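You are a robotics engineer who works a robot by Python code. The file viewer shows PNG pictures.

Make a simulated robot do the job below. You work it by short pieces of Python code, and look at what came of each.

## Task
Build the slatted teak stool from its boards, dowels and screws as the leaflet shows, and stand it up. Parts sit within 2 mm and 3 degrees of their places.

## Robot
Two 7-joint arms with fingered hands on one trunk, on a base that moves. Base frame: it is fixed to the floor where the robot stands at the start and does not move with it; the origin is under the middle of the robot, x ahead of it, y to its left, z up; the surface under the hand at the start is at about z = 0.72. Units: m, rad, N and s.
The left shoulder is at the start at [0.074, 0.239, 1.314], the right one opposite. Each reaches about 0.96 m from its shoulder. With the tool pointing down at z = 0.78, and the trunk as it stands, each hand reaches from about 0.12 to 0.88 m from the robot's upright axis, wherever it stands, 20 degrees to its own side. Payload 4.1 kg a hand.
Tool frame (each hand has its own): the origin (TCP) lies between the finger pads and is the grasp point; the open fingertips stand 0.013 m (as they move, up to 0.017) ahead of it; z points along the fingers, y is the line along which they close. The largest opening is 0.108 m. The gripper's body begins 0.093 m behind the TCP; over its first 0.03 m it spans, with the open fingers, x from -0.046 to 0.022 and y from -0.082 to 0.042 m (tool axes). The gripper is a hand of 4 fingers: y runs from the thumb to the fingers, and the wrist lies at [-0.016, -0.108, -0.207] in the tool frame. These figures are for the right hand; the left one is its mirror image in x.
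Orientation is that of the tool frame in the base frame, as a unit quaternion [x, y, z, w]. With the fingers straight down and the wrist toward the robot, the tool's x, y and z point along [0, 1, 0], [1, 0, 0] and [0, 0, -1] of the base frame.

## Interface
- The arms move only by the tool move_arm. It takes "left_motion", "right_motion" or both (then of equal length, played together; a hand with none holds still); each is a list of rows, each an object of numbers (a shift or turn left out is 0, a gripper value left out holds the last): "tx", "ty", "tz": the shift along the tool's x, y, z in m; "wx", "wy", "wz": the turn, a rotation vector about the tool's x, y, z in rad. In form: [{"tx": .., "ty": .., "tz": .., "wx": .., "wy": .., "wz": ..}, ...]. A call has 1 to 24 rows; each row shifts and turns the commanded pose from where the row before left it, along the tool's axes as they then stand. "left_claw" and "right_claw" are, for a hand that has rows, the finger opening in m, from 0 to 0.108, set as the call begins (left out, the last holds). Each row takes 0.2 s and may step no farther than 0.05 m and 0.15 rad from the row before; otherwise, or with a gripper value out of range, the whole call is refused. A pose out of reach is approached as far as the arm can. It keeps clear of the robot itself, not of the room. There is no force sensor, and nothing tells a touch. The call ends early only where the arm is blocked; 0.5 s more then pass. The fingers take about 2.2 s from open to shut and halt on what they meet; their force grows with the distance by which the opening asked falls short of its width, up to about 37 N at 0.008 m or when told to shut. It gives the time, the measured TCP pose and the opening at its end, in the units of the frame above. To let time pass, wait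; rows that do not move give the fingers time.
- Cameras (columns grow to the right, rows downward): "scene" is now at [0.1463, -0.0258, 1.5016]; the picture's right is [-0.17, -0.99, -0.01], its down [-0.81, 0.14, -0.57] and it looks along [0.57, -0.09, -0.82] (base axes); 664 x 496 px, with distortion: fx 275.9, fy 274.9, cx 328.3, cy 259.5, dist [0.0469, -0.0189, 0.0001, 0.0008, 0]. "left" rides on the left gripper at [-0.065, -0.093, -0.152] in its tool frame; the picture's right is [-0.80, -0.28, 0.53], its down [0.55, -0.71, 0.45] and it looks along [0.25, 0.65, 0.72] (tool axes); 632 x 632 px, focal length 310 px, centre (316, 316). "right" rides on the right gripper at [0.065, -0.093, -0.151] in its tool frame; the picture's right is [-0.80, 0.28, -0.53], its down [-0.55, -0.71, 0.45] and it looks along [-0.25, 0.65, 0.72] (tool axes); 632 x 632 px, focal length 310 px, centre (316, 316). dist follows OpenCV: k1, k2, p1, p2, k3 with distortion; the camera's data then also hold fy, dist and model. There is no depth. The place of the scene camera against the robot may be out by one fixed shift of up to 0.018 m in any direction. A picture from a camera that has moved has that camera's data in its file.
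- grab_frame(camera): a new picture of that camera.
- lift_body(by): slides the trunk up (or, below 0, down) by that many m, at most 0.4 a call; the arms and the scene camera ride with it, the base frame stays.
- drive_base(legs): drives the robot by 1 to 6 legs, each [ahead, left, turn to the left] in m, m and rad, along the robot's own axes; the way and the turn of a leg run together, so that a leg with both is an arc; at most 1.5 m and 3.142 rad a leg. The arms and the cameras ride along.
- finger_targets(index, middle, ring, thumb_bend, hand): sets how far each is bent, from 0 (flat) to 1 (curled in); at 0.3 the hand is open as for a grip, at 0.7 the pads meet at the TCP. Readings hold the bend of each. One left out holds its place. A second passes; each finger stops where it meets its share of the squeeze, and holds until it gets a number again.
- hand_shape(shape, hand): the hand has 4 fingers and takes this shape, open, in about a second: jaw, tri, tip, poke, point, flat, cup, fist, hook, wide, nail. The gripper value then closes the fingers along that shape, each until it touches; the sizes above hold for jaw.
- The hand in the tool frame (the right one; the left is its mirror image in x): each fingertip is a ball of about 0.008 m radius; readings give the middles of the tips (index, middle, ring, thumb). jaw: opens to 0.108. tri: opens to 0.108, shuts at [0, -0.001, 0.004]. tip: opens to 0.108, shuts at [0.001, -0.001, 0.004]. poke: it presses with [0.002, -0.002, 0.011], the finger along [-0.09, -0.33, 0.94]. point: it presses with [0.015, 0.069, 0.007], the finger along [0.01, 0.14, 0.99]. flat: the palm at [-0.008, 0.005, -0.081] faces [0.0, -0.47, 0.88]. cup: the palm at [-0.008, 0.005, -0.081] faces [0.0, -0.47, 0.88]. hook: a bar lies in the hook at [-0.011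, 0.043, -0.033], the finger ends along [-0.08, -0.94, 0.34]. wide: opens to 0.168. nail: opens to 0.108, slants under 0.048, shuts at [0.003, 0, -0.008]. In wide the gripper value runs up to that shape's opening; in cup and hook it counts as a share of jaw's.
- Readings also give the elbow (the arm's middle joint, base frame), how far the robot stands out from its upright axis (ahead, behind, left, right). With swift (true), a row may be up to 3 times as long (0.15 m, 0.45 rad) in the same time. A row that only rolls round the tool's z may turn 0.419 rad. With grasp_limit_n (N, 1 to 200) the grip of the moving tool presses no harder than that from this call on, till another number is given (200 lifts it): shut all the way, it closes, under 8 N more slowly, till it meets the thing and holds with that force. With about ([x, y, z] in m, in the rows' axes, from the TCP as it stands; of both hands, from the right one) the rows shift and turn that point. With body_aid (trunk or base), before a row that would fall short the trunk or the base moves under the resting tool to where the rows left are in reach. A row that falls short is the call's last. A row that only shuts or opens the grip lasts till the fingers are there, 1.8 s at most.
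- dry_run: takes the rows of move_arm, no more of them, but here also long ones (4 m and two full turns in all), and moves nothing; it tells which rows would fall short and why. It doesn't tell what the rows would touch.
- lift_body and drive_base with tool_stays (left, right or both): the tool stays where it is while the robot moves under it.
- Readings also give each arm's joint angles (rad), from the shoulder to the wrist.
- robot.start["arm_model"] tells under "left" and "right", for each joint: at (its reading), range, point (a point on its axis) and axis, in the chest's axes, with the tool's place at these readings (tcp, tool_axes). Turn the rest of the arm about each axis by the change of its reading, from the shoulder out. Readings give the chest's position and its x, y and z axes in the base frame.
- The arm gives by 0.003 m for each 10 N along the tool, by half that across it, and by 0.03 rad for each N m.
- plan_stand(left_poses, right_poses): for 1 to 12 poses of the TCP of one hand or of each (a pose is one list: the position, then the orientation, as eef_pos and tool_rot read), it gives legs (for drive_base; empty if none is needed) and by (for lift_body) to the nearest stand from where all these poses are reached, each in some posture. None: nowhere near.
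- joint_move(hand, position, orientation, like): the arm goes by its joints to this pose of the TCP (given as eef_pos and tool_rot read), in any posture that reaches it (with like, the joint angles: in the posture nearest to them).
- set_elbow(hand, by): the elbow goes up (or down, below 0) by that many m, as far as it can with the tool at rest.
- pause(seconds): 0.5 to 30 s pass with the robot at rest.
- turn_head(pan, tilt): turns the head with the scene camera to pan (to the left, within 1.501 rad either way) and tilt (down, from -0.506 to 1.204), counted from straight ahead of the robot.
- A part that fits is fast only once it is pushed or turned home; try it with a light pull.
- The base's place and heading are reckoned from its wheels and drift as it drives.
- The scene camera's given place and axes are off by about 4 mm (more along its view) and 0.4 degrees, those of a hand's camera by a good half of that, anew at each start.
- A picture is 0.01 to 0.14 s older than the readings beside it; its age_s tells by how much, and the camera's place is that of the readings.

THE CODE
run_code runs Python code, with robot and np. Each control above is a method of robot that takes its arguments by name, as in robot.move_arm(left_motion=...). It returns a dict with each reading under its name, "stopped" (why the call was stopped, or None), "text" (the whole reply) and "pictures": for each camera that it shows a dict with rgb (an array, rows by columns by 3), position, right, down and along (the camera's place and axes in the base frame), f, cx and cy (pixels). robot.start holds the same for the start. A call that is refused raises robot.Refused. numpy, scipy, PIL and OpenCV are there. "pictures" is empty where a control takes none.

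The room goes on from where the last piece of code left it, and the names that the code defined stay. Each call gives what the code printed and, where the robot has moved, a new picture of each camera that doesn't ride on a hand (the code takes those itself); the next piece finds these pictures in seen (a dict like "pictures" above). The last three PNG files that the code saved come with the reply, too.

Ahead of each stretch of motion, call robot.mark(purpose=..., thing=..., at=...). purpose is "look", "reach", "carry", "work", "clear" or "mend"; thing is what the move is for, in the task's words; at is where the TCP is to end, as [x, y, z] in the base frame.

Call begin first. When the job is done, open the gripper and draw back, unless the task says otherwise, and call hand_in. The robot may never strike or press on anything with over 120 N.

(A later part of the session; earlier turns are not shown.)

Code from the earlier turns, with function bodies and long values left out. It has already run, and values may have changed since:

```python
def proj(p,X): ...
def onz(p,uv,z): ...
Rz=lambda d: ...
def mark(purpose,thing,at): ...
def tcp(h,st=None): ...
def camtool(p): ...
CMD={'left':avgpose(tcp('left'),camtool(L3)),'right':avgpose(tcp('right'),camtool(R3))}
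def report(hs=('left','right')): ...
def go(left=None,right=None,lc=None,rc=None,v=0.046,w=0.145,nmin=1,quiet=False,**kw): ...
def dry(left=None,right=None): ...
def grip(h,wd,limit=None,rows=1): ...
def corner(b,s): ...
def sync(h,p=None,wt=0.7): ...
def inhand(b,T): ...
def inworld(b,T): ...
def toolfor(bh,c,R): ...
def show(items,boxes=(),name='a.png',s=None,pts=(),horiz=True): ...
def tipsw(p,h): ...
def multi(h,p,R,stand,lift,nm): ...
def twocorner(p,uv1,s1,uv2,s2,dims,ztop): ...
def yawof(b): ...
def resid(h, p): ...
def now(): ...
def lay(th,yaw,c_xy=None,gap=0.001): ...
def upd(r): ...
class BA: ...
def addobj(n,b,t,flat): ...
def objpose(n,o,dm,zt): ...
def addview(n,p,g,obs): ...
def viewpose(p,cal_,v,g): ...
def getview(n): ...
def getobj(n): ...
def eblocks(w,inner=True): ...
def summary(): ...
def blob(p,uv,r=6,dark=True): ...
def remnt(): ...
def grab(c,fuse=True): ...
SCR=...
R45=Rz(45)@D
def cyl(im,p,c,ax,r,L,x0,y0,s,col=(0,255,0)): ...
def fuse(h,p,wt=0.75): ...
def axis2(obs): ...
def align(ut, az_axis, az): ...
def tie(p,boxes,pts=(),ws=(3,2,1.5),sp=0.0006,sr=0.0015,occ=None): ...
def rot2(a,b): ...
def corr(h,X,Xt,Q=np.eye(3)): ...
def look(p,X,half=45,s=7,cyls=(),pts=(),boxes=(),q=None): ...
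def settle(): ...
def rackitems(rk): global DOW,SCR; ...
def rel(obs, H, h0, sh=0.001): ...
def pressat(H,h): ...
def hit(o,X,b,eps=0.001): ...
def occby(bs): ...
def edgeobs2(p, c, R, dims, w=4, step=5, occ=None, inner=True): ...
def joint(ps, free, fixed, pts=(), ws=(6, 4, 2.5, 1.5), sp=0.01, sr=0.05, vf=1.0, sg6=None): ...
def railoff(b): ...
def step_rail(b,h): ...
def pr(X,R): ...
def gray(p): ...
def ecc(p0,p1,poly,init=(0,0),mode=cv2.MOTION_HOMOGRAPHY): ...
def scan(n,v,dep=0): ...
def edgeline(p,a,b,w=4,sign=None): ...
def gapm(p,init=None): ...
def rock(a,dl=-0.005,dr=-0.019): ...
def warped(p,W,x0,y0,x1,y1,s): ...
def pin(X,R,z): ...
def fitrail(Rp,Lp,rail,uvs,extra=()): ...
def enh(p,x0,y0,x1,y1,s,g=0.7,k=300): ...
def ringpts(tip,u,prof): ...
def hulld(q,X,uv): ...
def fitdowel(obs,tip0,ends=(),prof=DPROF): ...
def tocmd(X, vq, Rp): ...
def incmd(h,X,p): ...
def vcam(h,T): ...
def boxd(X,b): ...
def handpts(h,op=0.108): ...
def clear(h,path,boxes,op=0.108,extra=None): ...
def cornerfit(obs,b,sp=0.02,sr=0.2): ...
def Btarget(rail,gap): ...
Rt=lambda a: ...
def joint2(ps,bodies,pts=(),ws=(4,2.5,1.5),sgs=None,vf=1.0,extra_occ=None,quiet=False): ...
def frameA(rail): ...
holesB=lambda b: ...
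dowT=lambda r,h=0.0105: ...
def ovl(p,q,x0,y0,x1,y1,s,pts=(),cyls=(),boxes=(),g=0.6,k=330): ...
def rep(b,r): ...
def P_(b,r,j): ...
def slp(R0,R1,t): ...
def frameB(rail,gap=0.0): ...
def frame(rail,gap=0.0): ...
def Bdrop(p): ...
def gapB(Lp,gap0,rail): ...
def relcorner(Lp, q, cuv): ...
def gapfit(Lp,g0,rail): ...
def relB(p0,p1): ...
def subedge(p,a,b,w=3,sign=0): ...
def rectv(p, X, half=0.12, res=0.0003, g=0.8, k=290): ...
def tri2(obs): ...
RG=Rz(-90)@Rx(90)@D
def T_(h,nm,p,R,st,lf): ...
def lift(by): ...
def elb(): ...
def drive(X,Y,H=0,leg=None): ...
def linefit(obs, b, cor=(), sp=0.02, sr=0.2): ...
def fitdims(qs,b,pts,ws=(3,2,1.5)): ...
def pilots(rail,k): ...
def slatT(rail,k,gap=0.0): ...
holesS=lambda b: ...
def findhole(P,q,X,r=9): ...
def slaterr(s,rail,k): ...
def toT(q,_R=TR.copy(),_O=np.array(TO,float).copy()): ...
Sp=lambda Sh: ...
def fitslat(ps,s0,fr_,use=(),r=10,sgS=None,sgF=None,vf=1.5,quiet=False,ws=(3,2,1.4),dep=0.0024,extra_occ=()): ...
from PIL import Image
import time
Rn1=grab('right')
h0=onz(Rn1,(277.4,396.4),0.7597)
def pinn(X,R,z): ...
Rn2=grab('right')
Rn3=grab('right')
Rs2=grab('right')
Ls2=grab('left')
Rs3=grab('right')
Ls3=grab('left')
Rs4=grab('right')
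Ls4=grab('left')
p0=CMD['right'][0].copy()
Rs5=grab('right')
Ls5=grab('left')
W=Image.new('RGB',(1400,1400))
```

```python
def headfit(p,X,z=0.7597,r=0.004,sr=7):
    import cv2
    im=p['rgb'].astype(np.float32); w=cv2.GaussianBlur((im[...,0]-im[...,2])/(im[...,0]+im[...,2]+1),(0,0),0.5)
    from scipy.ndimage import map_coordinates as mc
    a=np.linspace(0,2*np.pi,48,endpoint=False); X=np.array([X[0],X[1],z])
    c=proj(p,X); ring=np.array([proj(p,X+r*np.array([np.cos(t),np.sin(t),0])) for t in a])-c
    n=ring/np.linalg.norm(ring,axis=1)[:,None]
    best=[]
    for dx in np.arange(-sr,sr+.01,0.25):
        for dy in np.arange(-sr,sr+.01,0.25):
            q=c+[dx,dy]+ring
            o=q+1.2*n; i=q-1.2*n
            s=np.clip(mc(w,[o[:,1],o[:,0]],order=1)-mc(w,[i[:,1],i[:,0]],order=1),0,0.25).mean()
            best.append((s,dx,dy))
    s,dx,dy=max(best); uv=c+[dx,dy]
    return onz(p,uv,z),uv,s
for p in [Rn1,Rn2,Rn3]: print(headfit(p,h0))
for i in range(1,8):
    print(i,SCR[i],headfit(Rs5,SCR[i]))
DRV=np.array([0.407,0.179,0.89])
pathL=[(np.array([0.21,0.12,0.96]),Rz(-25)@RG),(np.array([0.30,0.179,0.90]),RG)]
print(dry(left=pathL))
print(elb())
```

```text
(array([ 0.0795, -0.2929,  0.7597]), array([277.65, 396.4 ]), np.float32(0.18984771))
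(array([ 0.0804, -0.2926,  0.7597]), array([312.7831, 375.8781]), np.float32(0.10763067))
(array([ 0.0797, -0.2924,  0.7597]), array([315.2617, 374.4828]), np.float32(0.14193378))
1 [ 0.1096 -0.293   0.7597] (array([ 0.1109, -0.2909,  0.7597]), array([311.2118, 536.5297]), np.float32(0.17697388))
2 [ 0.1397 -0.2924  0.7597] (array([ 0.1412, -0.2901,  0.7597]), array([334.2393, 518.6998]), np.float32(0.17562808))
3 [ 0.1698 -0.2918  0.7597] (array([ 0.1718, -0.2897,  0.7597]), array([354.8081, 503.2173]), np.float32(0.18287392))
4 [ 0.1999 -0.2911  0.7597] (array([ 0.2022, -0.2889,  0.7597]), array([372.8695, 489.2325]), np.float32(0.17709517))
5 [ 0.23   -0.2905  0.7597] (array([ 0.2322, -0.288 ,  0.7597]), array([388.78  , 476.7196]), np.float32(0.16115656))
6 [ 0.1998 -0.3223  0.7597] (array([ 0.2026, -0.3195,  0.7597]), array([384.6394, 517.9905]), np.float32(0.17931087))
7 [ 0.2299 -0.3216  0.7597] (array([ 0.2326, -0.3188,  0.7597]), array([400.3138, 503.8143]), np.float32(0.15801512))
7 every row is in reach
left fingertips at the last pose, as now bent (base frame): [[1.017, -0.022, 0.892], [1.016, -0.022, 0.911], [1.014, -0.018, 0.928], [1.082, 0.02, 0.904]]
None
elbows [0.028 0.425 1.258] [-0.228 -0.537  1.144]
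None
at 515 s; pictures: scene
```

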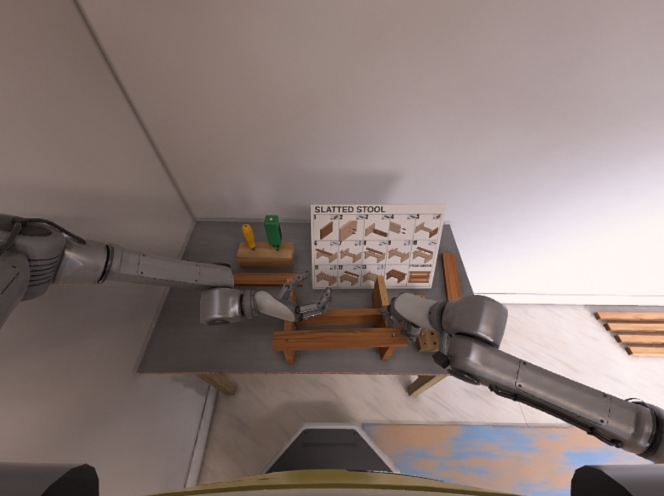

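```python
mark('reach','screw and power driver',(0.111,-0.293,0.75))
PINN=np.array([0.0018,-0.0004,0])
h1=np.array([0.1097,-0.2923,0.7597])
go(left=pathL,right=[(np.array([0.085,-0.27,0.905]),R45),(pinn(h1,R45,0.83),R45),(pinn(h1,R45,0.764),R45)],lc=0.075,v=0.035,grasp_limit_n=200)
time.sleep(0.4)
Rp1=grab('right'); Ld1=grab('left'); elb()
hh,uv,s=headfit(Rp1,h1); print(hh,uv,s)
tw=tipsw(Rp1,'right'); print((tw[0]+tw[3])/2)
ovl(Rp1,Rp1,270,335,350,415,10,pts=[hh]).save('n_p1.png')
Image.fromarray(Ld1['rgb']).resize((1264,1264),Image.LANCZOS).save('n_d1.png')
```

```text
rows 10 t 518.0
left tcp [0.3035 0.1745 0.9016] off(mm) [ 3.5 -4.5  1.6] rot(mrad) [-2.  1. -2.] grip 0.0778 q [ 0.63  0.75 -1.5   1.14 -1.92 -0.83  1.5 ]
right tcp [ 0.1111 -0.2932  0.7638] off(mm) [-0.2  0.  -0.2] rot(mrad) [ 0. -2. -2.] grip 0.0188 q [ 0.16  0.9  -1.02  1.67  0.63 -0.36  0.08]
picture pose and reading differ [ 0.0003  0.0039 -0.0013]
elbows [-0.045  0.433  1.174] [-0.205 -0.544  1.15 ]
[ 0.1111 -0.2909  0.7597] [307.0467 377.381 ] 0.15425019
[ 0.1099 -0.2926  0.771 ]
at 518 s; pictures: scene, n_p1.png, n_d1.png
```

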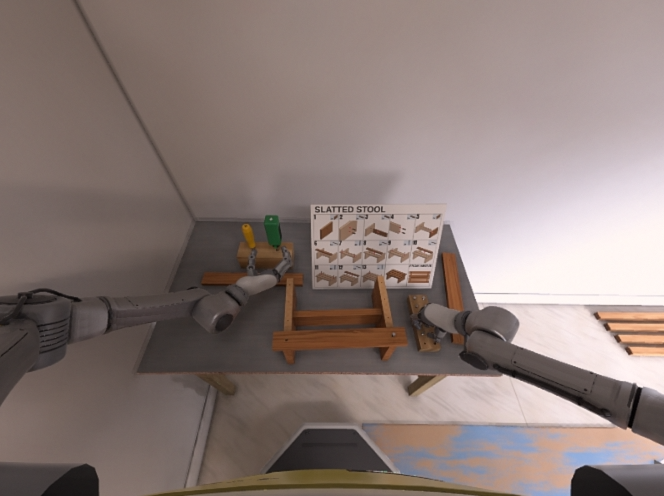

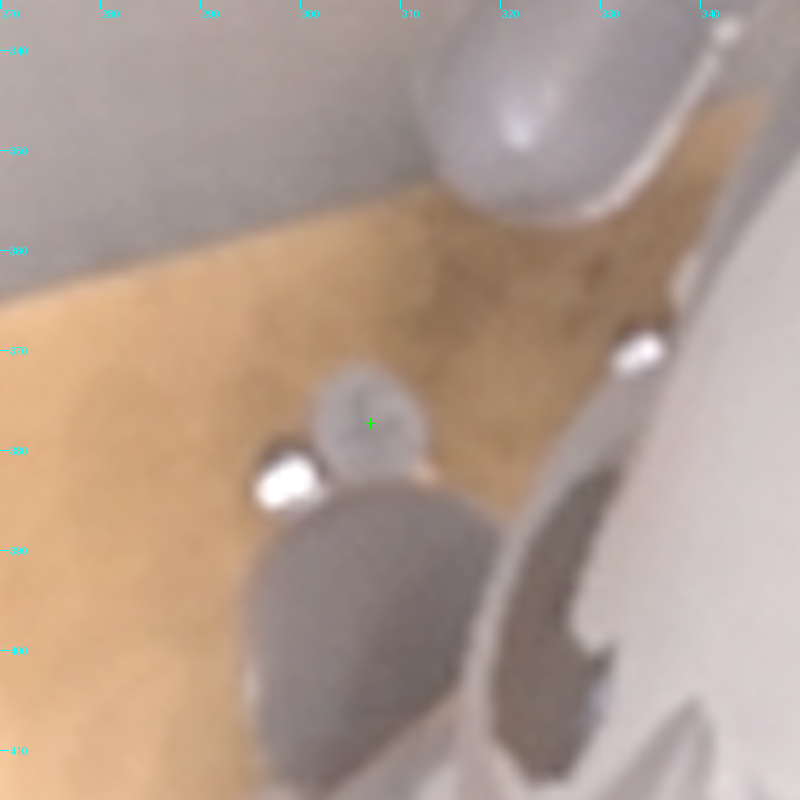

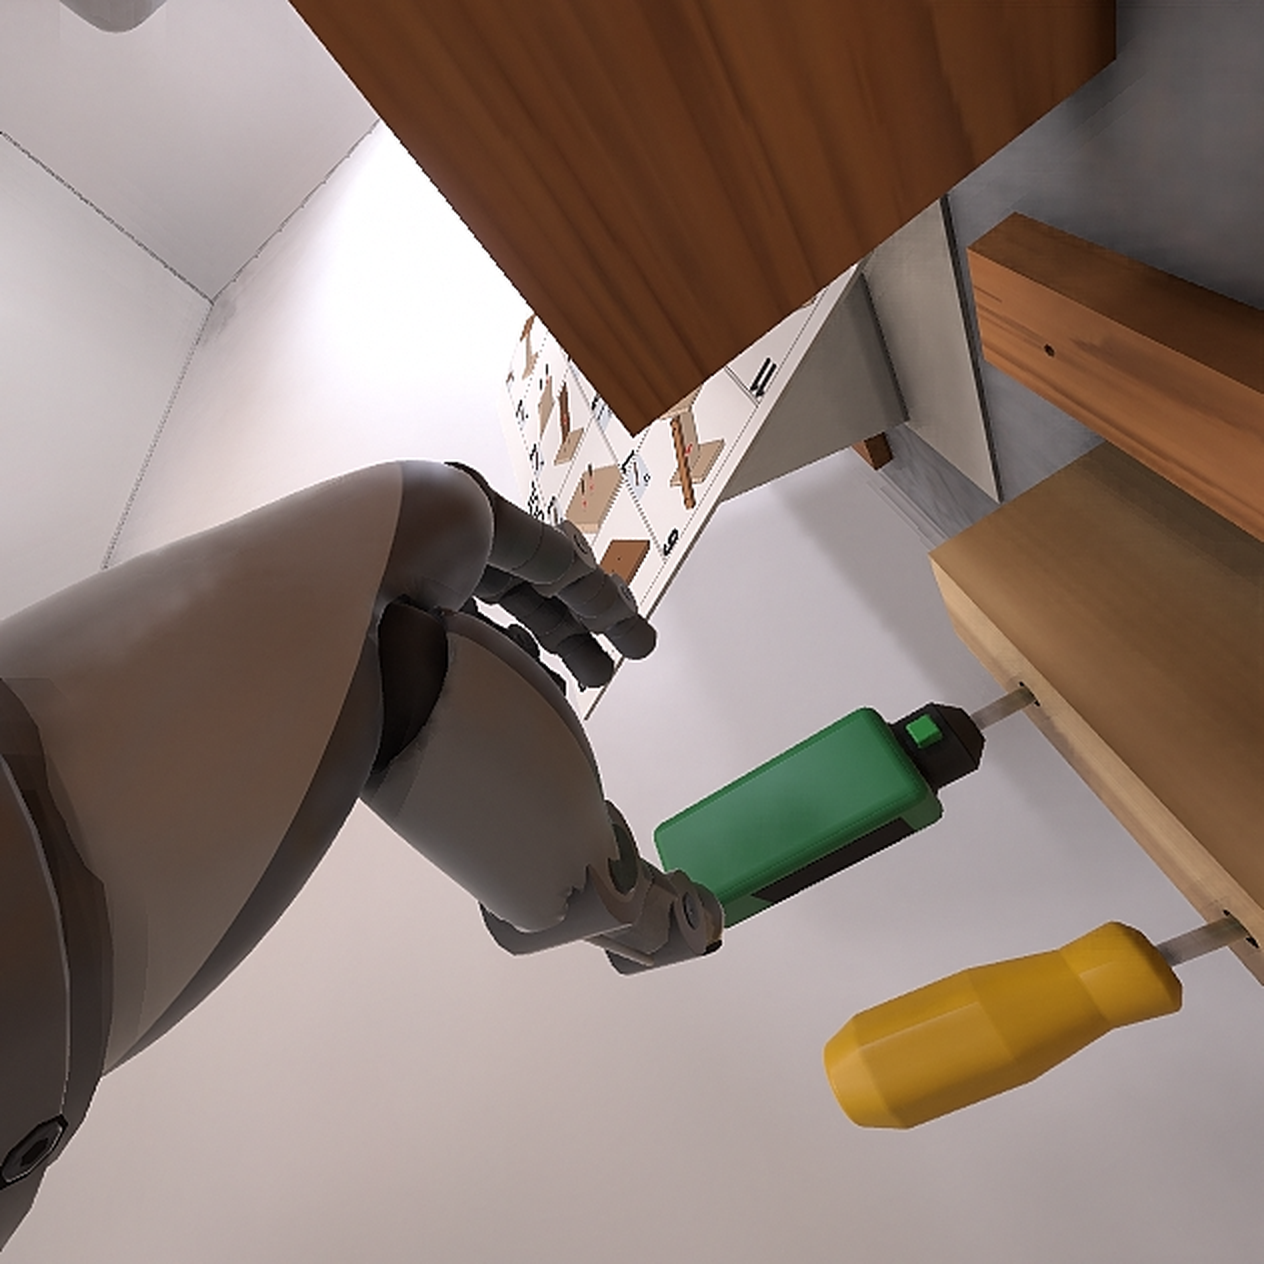

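```python
mark('reach','screw',(0.112,-0.292,0.75))
p0=CMD['right'][0].copy()
go(right=[(np.array([p0[0]+0.0007,p0[1]+0.0013,0.7492]),R45)],v=0.008)
Rp2=grab('right'); tw=tipsw(Rp2,'right'); print((tw[0]+tw[3])/2, headfit(Rp2,hh))
grip('right',0.0,limit=5)
time.sleep(0.7)
Rp3=grab('right'); print(Rp3['st']['right_grip_width'])
mark('carry','screw',(0.05,0.108,0.89))
p0=CMD['right'][0].copy()
go(right=[(p0+[0,0,0.016],R45)],v=0.006)
Rp4=grab('right'); print(Rp4['st']['right_grip_width'],Rp4['st']['right_fingertips'])
W=Image.new('RGB',(1440,480))
for i,p in enumerate([Rp2,Rp3,Rp4]): W.paste(enh(p,275,335,355,415,6,0.6),(i*480,0))
W.save('n_p4.png')
```

```text
rows 2 t 518.7
right tcp [ 0.1117 -0.2921  0.7514] off(mm) [-0.3 -0.1  2.2] rot(mrad) [ 0. -4. -3.] grip 0.02 q [ 0.17  0.88 -1.04  1.62  0.64 -0.34  0.07]
[ 0.11   -0.2909  0.76  ] (array([ 0.1105, -0.2903,  0.7597]), array([317.003 , 373.3752]), np.float32(0.1551023))
right grip 0.0091 bend [0.72, 0.93, 0.95, 0.29] tips [[0.0017, 0.012, -0.0076], [-0.0097, -0.0051, -0.0509], [-0.0275, -0.008, -0.0598], [0.0002, -0.0136, -0.0082]]
0.0091
rows 3 t 520.5
right tcp [ 0.1127 -0.2914  0.7649] off(mm) [ 0.7  0.6 -0.3] rot(mrad) [-2. -2. -1.] grip 0.0038 q [ 0.16  0.9  -1.02  1.67  0.63 -0.37  0.09]
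0.0038 [[0.0034, 0.0056, -0.0086], [-0.0094, -0.0036, -0.0561], [-0.0276, -0.0073, -0.0649], [0.0022, -0.0109, -0.0093]]
at 521 s; pictures: scene, n_p4.png
```

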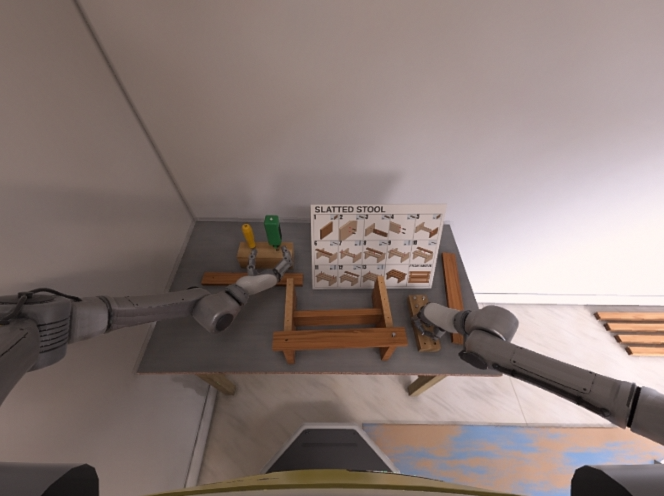

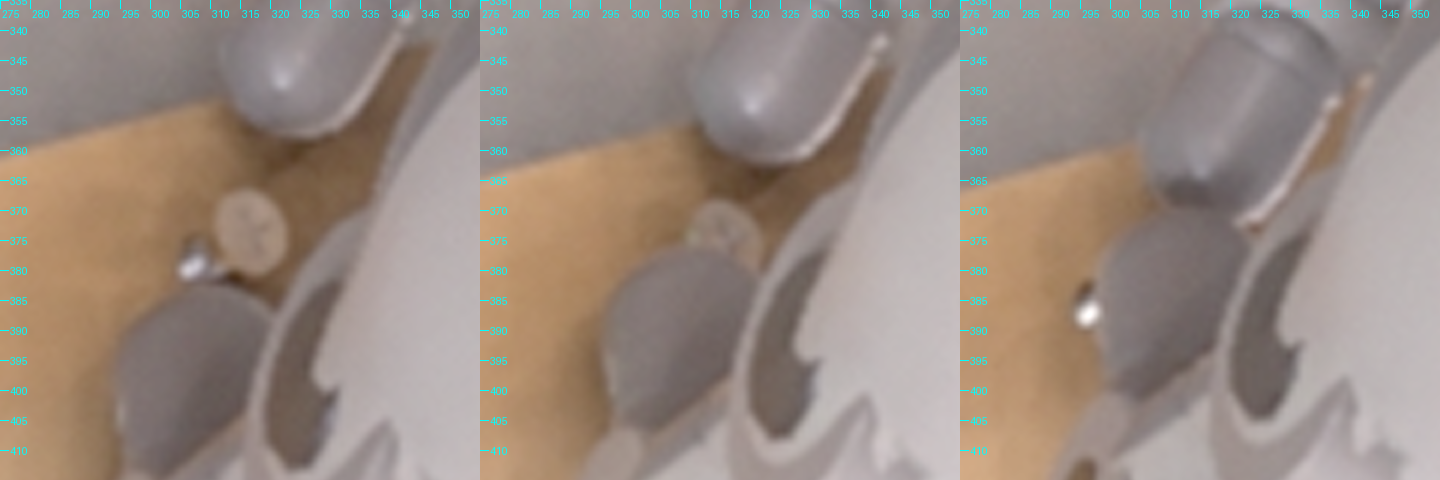

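```python
time.sleep(0.3)
Rp5=grab('right'); print(Rp5['st']['right_grip_width'],Rp5['st']['right_fingertips'])
print(proj(Rp5,hh),proj(Rp5,hh+[0,0,-0.0097]))
enh(Rp5,280,345,340,405,18,0.55).save('n_p5.png')
```

```text
0.0038 [[0.0034, 0.0056, -0.0086], [-0.0094, -0.0036, -0.0561], [-0.0276, -0.0073, -0.0649], [0.0022, -0.0109, -0.0093]]
[305.0837 381.8068] [297.2022 386.3739]
at 521 s; pictures: n_p5.png
```

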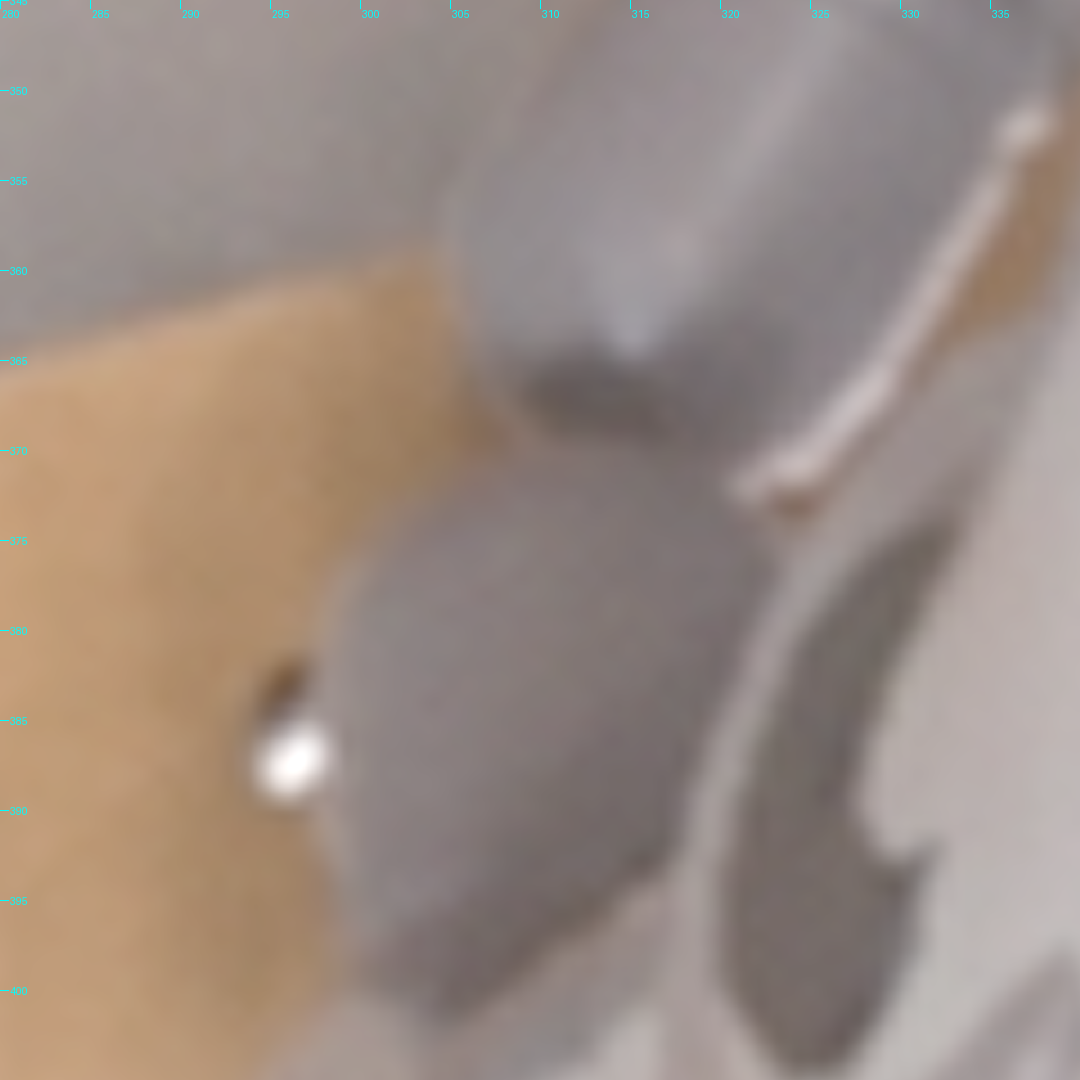

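```python
mark('mend','screw',(0.112,-0.292,0.75))
grip('right',0.02,limit=200)
time.sleep(0.2)
Rp6=grab('right'); hh,uv,s=headfit(Rp6,hh+[-0.001,-0.001,0]); tw=tipsw(Rp6,'right'); m=(tw[0]+tw[3])/2; print(hh,uv,s,m)
ovl(Rp6,Rp6,270,335,350,415,10,pts=[hh]).save('n_p6.png')
```

```text
right grip 0.0202 bend [0.71, 0.93, 0.95, 0.3] tips [[0.0025, 0.017, -0.0073], [-0.009, -0.0037, -0.0521], [-0.027, -0.0074, -0.0599], [0.0009, -0.0191, -0.0091]]
[ 0.1107 -0.2893  0.7597] [303.8137 379.383 ] 0.1429448 [ 0.1104 -0.2907  0.7727]
at 522 s; pictures: scene, n_p6.png
```

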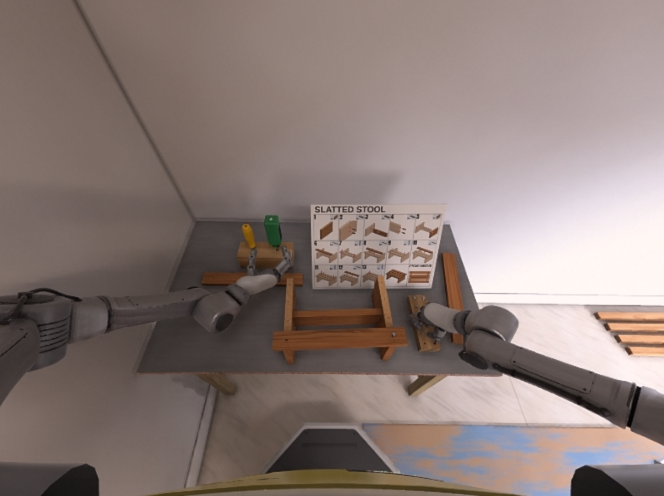

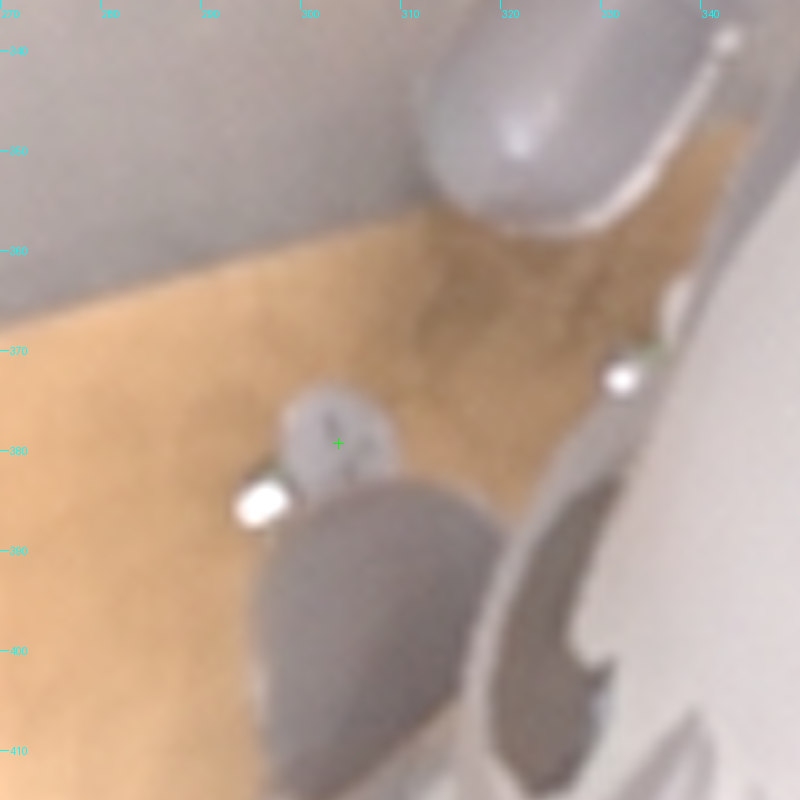

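```python
p0=CMD['right'][0].copy()
go(right=[(np.array([p0[0]+0.0003,p0[1]+0.0012,0.7492]),R45)],v=0.008)
Rp2=grab('right'); tw=tipsw(Rp2,'right'); print((tw[0]+tw[3])/2, headfit(Rp2,hh))
grip('right',0.0,limit=9)
time.sleep(0.4)
Rp3=grab('right'); print(Rp3['st']['right_grip_width'],Rp3['st']['right_fingertips'],tcp('right')[0])
W=Image.new('RGB',(1440,720))
for i,p in enumerate([Rp2,Rp3]): W.paste(enh(p,280,340,340,400,12,0.6),(i*720,0))
W.save('n_p7.png')
```

```text
rows 3 t 523.0
right tcp [ 0.1108 -0.2895  0.7512] off(mm) [-1.5  1.3  2. ] rot(mrad) [ 3. -6. -3.] grip 0.0208 q [ 0.17  0.87 -1.03  1.62  0.63 -0.34  0.07]
[ 0.1095 -0.2895  0.7597] (array([ 0.1115, -0.2917,  0.7597]), array([320.2049, 378.2684]), np.float32(0.079117894))
right grip 0.0101 bend [0.72, 0.93, 0.95, 0.29] tips [[0.0036, 0.0126, -0.0078], [-0.0089, -0.0034, -0.0511], [-0.027, -0.0074, -0.0599], [0.0003, -0.0137, -0.0088]]
0.0101 [[0.0036, 0.0126, -0.0078], [-0.0089, -0.0034, -0.0511], [-0.027, -0.0074, -0.0599], [0.0003, -0.0137, -0.0088]] [ 0.1125 -0.2901  0.7518]
at 524 s; pictures: scene, n_p7.png
```

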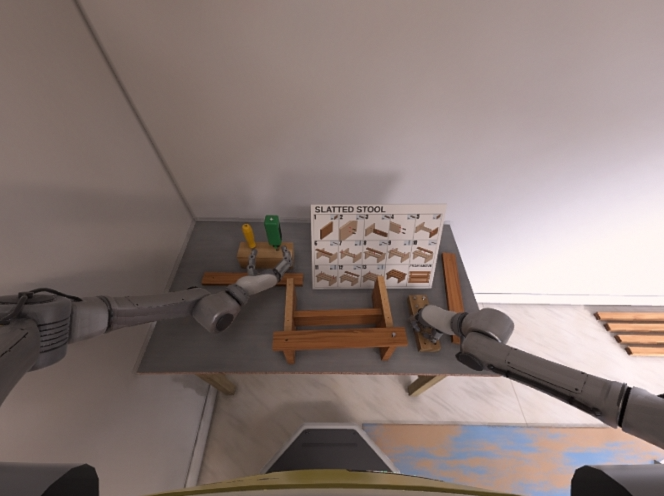

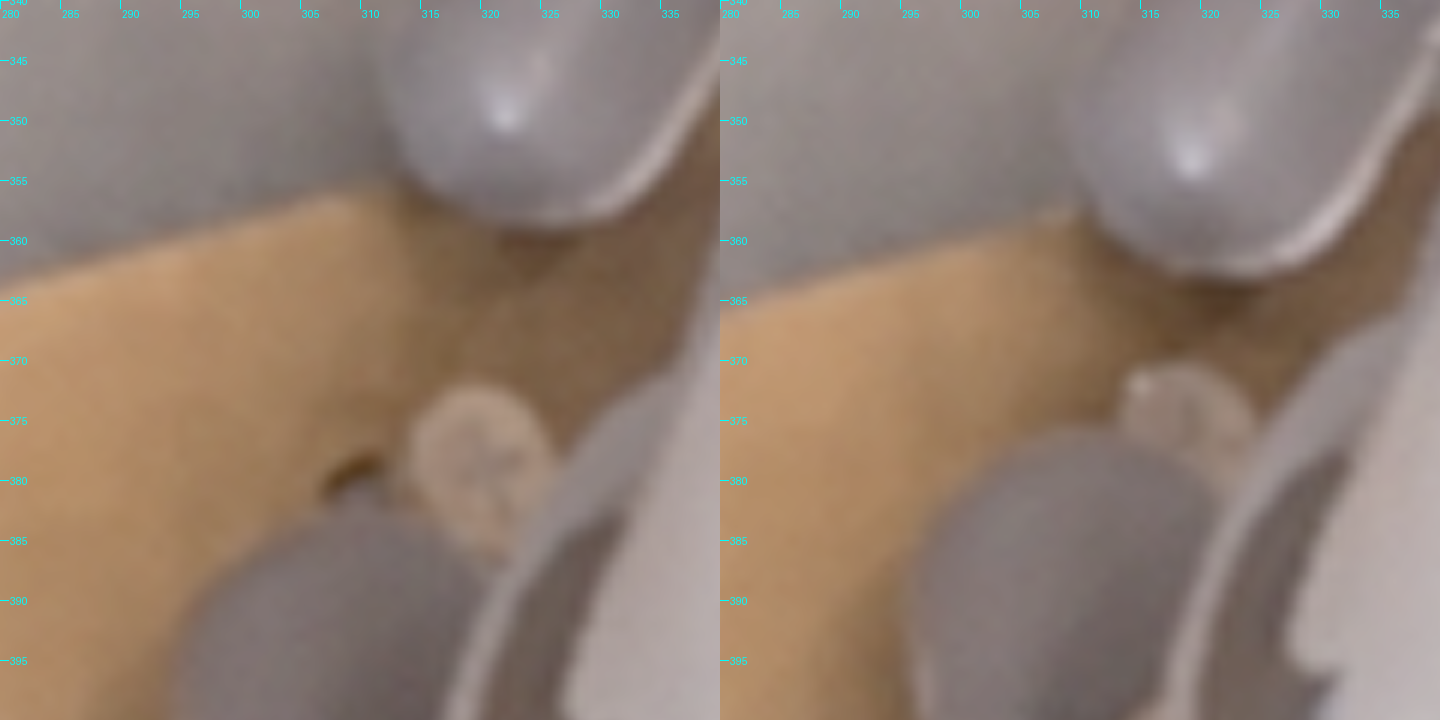

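```python
p0=CMD['right'][0].copy(); print(p0)
grip('right',0.016,limit=200)
go(right=[(np.array([p0[0]+0.0012,p0[1]-0.0012,0.7520]),R45)],v=0.008)
time.sleep(0.2)
Rp2=grab('right'); tw=tipsw(Rp2,'right'); print((tw[0]+tw[3])/2, headfit(Rp2,hh))
W=Image.new('RGB',(1440,720))
for i,p in enumerate([Rp2]): W.paste(enh(p,280,340,340,400,12,0.6),(i*720,0))
W.save('n_p8.png')
```

```text
[ 0.1123 -0.2908  0.7492]
right grip 0.0199 bend [0.71, 0.93, 0.95, 0.3] tips [[0.002, 0.0168, -0.0078], [-0.0089, -0.0034, -0.0511], [-0.027, -0.0074, -0.0599], [0.0006, -0.016, -0.0089]]
rows 1 t 525.7
right tcp [ 0.1129 -0.2924  0.7527] off(mm) [-0.5 -0.4  0.7] rot(mrad) [-2. -2. -2.] grip 0.0158 q [ 0.17  0.88 -1.03  1.63  0.64 -0.34  0.07]
[ 0.1115 -0.2904  0.7605] (array([ 0.1134, -0.2943,  0.7597]), array([320.7886, 380.2601]), np.float32(0.058806777))
at 527 s; pictures: scene, n_p8.png
```

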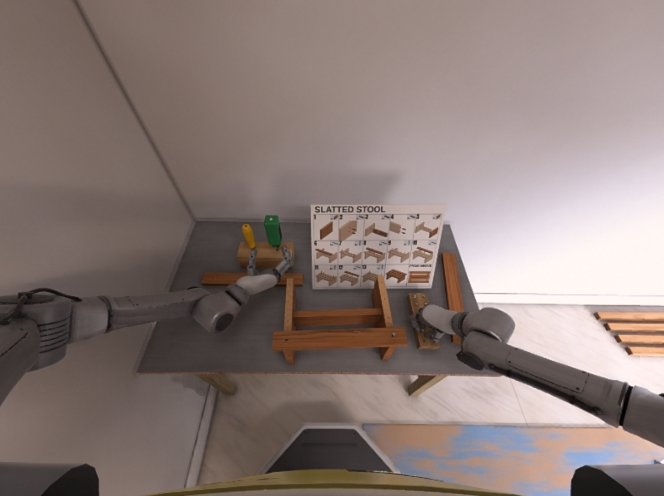

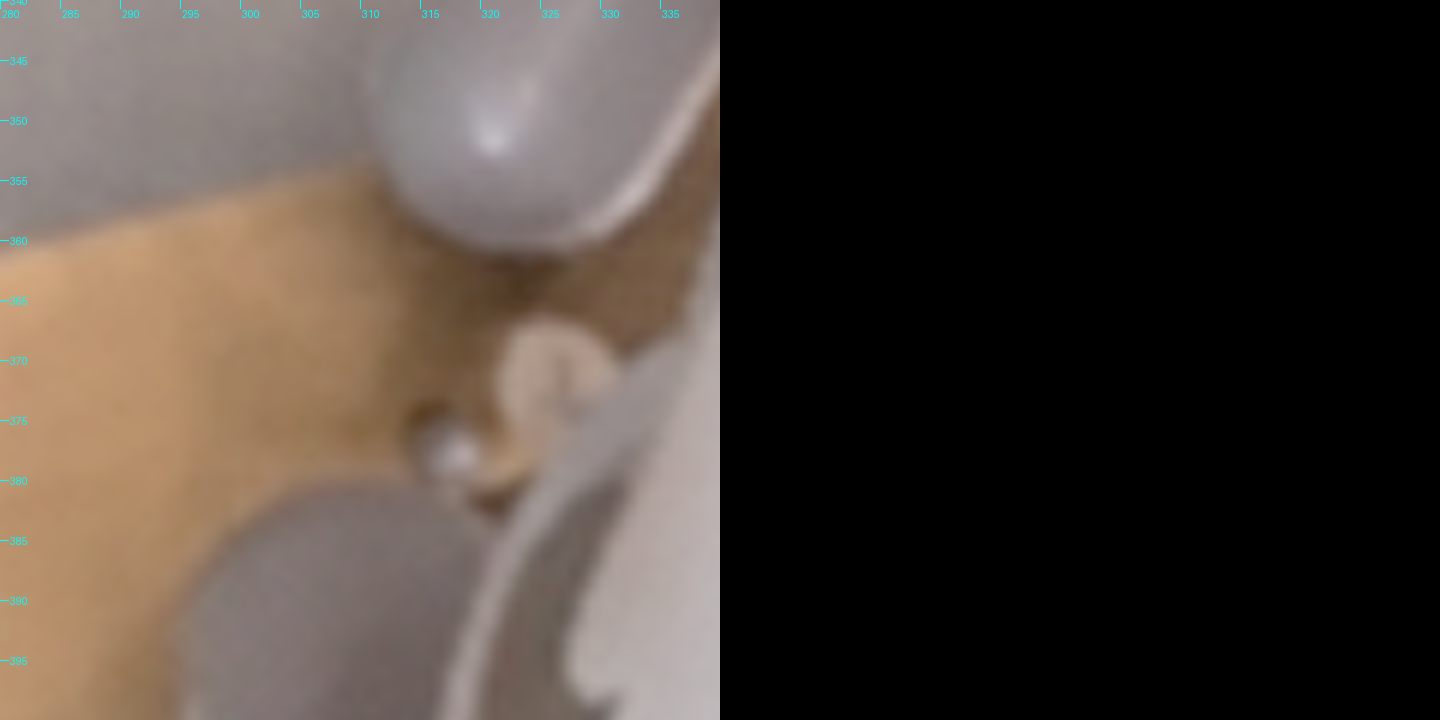

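```python
hh=onz(Rp2,(326.7,373.0),0.7597); m=(tw[0]+tw[3])/2; print(hh,m)
p0=CMD['right'][0].copy(); d=hh-m; d[2]=0
go(right=[(p0+[0,0,0.0035],R45)],v=0.01,quiet=True)
go(right=[(p0+d+[-0.0003,-0.0003,0.0035],R45)],v=0.01,quiet=True)
go(right=[(p0+d+[-0.0003,-0.0003,0.0005],R45)],v=0.01)
time.sleep(0.2)
Rp2=grab('right'); tw=tipsw(Rp2,'right'); print((tw[0]+tw[3])/2, headfit(Rp2,hh,sr=4))
enh(Rp2,280,340,340,400,12,0.6).save('n_p9.png')
```

```text
[ 0.1195 -0.2913  0.7597] [ 0.1115 -0.2904  0.7605]
rows 1 t 530.1
right tcp [ 0.1224 -0.2937  0.7515] off(mm) [ 1.2 -0.4 -1. ] rot(mrad) [-2. -2. -2.] grip 0.0157 q [ 0.2   0.88 -1.05  1.61  0.67 -0.34  0.06]
[ 0.1212 -0.2925  0.7599] (array([ 0.1178, -0.2906,  0.7597]), array([310.888 , 372.2675]), np.float32(0.13012819))
at 531 s; pictures: scene, n_p9.png
```

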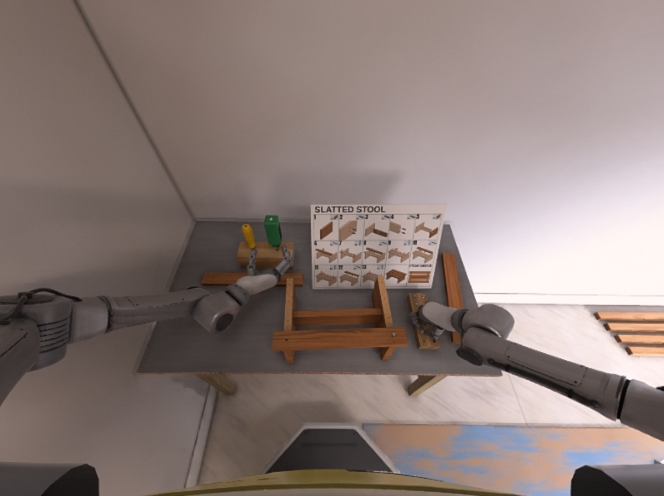

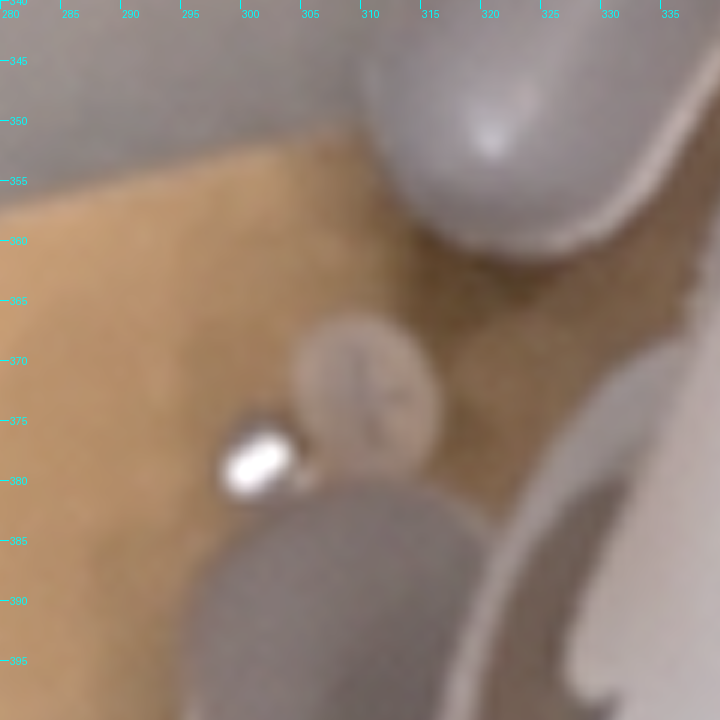

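```python
p0=CMD['right'][0].copy()
go(right=[(p0+[-0.0018,0.0009,0.0004],R45)],v=0.01)
time.sleep(0.2)
Rp2=grab('right'); tw=tipsw(Rp2,'right'); print((tw[0]+tw[3])/2, headfit(Rp2,hh,sr=4))
enh(Rp2,280,340,340,400,12,0.6).save('n_p10.png')
```

```text
rows 1 t 531.6
right tcp [ 0.1197 -0.293   0.7522] off(mm) [ 0.3 -0.6 -0.7] rot(mrad) [-2. -2. -2.] grip 0.017 q [ 0.19  0.88 -1.04  1.62  0.66 -0.34  0.06]
[ 0.1185 -0.292   0.7601] (array([ 0.1174, -0.2911,  0.7597]), array([314.318 , 373.0969]), np.float32(0.11795718))
at 532 s; pictures: scene, n_p10.png
```

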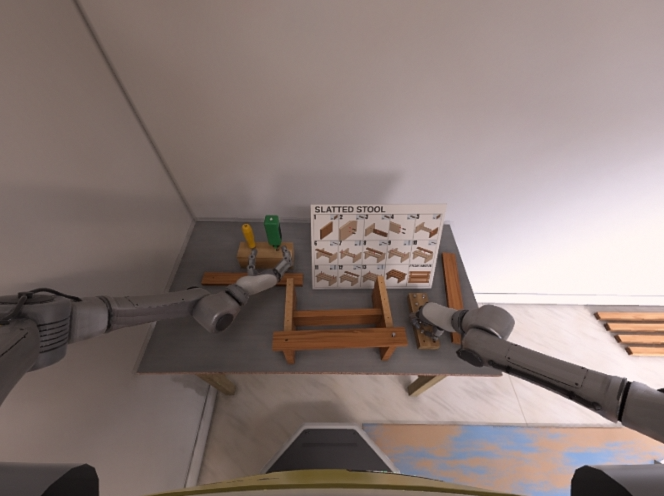

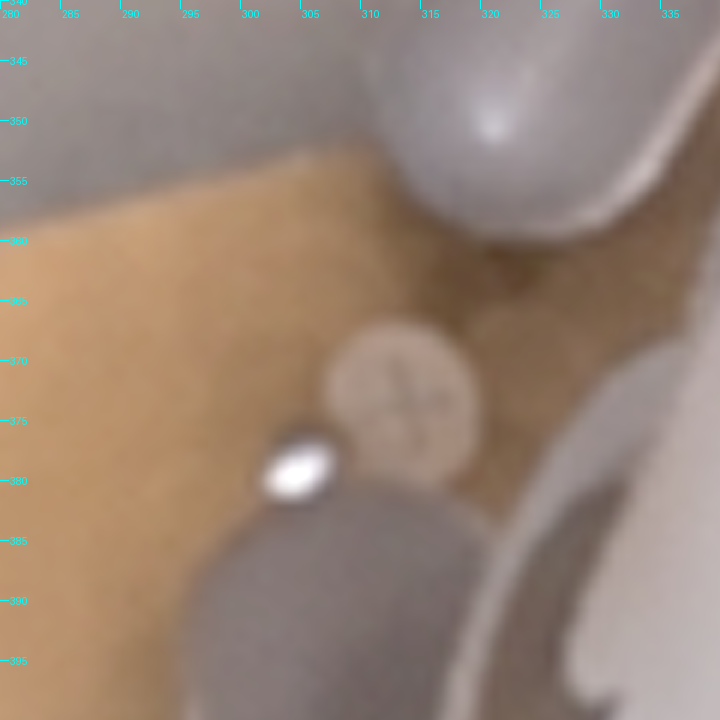

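```python
grip('right',0.0,limit=5)
time.sleep(0.6)
Rp3=grab('right'); print(Rp3['st']['right_grip_width'],Rp3['st']['right_fingertips'],tcp('right')[0])
enh(Rp3,280,340,340,400,12,0.6).save('n_p11.png')
```

```text
right grip 0.003 bend [0.73, 0.96, 0.97, 0.28] tips [[0.0028, 0.0086, -0.0084], [-0.0091, -0.0032, -0.0548], [-0.0269, -0.0081, -0.0626], [0.0019, -0.0104, -0.0083]]
0.003 [[0.0028, 0.0086, -0.0084], [-0.0091, -0.0032, -0.0548], [-0.0269, -0.0081, -0.0626], [0.0019, -0.0104, -0.0083]] [ 0.1197 -0.2934  0.7525]
at 533 s; pictures: scene, n_p11.png
```

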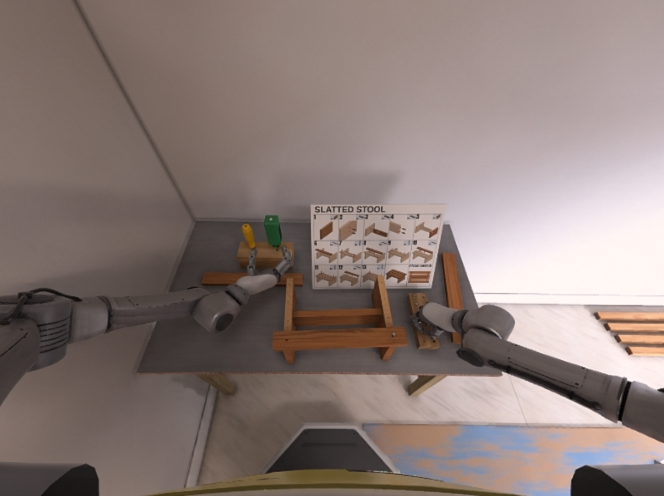

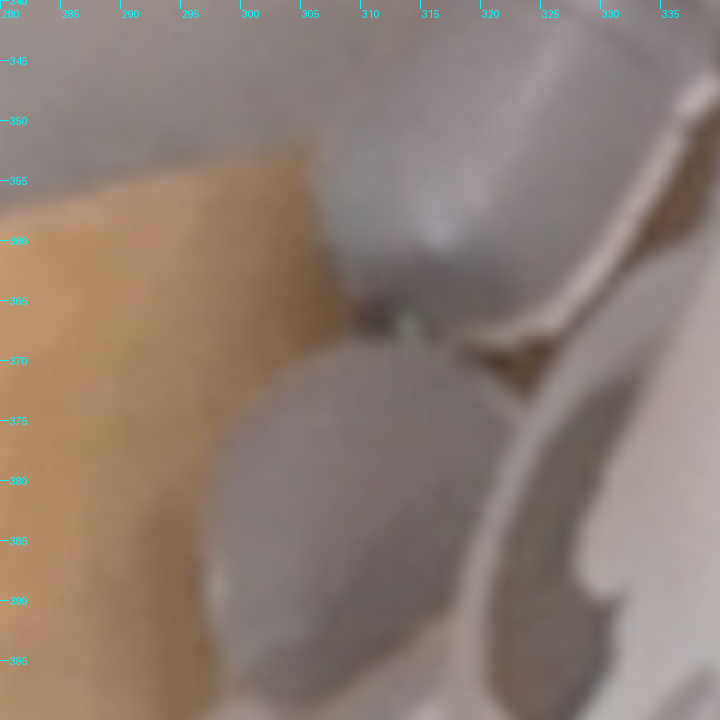

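```python
mark('carry','screw',(0.05,0.108,0.89))
p0=CMD['right'][0].copy()
go(right=[(p0+[0,0,0.040],R45)],v=0.008)
time.sleep(0.3)
Rp4=grab('right'); print(Rp4['st']['right_grip_width'],Rp4['st']['right_fingertips'])
enh(Rp4,265,345,345,425,10,0.55).save('n_p12.png')
Ld1=grab('left'); report(('left',))
drv=(np.array([0.407,0.179,0.89]),np.eye(3),np.array([0.04,0.04,0.107]))
ovl(Ld1,Ld1,310,320,540,480,6,boxes=[drv],pts=[np.array([0.407,0.179,0.787])]).save('n_d2.png')
```

```text
rows 7 t 534.8
right tcp [ 0.1206 -0.2912  0.7923] off(mm) [ 1.2  1.2 -0.6] rot(mrad) [-2. -2. -2.] grip 0.0006 q [ 0.18  0.94 -1.    1.74  0.64 -0.42  0.11]
0.0006 [[0.0025, 0.007, -0.008], [-0.009, -0.0031, -0.0624], [-0.0268, -0.0051, -0.0693], [0.0021, -0.0077, -0.009]]
picture pose and reading differ [ 0.0003  0.0039 -0.0014]
left tcp [0.3033 0.1745 0.9015] off(mm) [ 3.3 -4.5  1.5] rot(mrad) [-2.  1. -2.] grip 0.0778 q [ 0.63  0.75 -1.5   1.14 -1.92 -0.83  1.5 ]
at 535 s; pictures: scene, n_p12.png, n_d2.png
```

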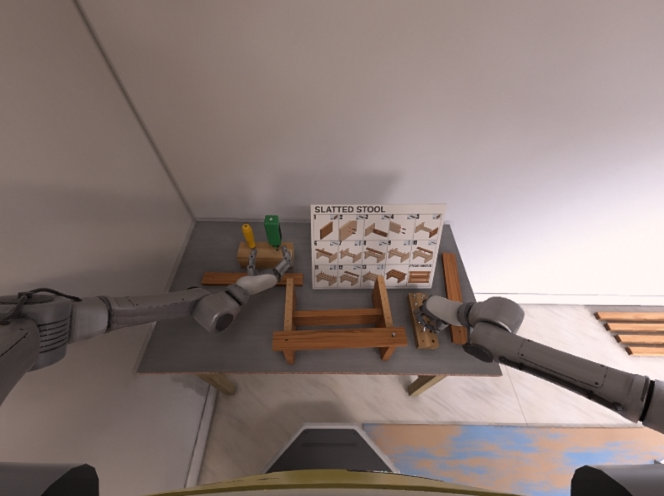

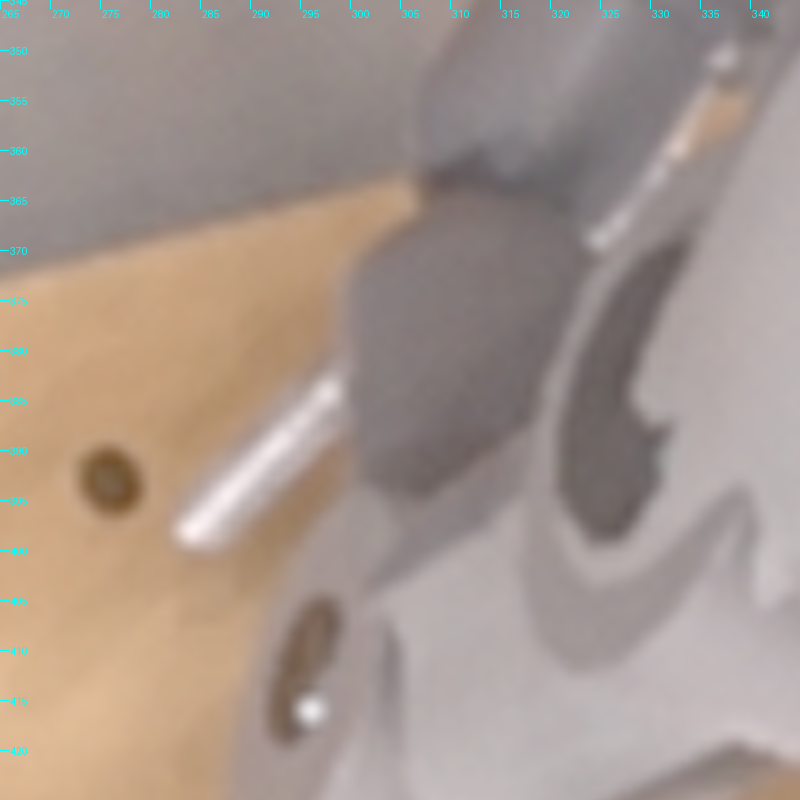

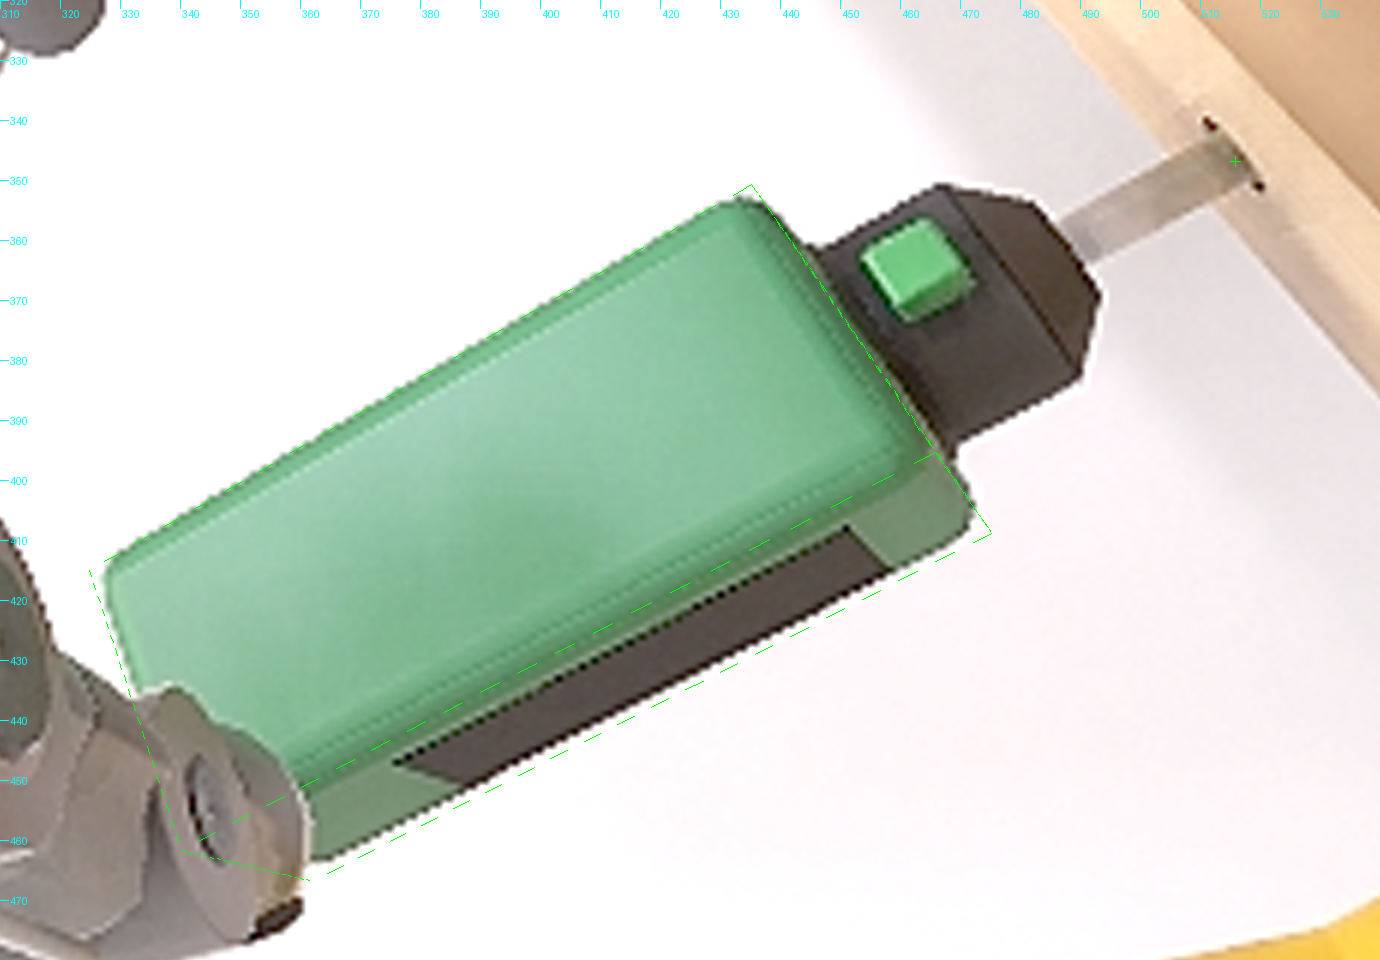

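```python
mark('reach','power driver',(0.405,0.179,0.878))
print(camtool(Ld1), CMD['left'][0])
go(left=[(np.array([0.352,0.179,0.896]),RG),(np.array([0.405,0.179,0.878]),RG)],v=0.03)
time.sleep(0.4)
Ld2=grab('left'); elb(); print(np.round(tipsw(Ld2,'left'),4))
ovl(Ld2,Ld2,250,170,632,520,3.4,boxes=[drv],pts=[np.array([0.407,0.179,0.787])]).save('n_d3.png')
```

```text
(array([0.3037, 0.1784, 0.9001]), array([[-0.0007, -0.0016,  1.    ],
       [ 0.0006, -1.    , -0.0016],
       [ 1.    ,  0.0006,  0.0007]])) [0.3   0.179 0.9  ]
rows 5 t 537.0
left tcp [0.4047 0.179  0.88  ] off(mm) [-0.3 -0.   2. ] rot(mrad) [-2.  1. -2.] grip 0.0778 q [ 0.78  0.52 -1.56  0.61 -2.06 -0.89  1.88]
elbows [0.012 0.345 1.165] [-0.203 -0.55   1.163]
[[0.4092 0.1343 0.8708]
 [0.4077 0.1339 0.8892]
 [0.4047 0.1336 0.9074]
 [0.4079 0.223  0.8847]]
at 537 s; pictures: scene, n_d3.png
```

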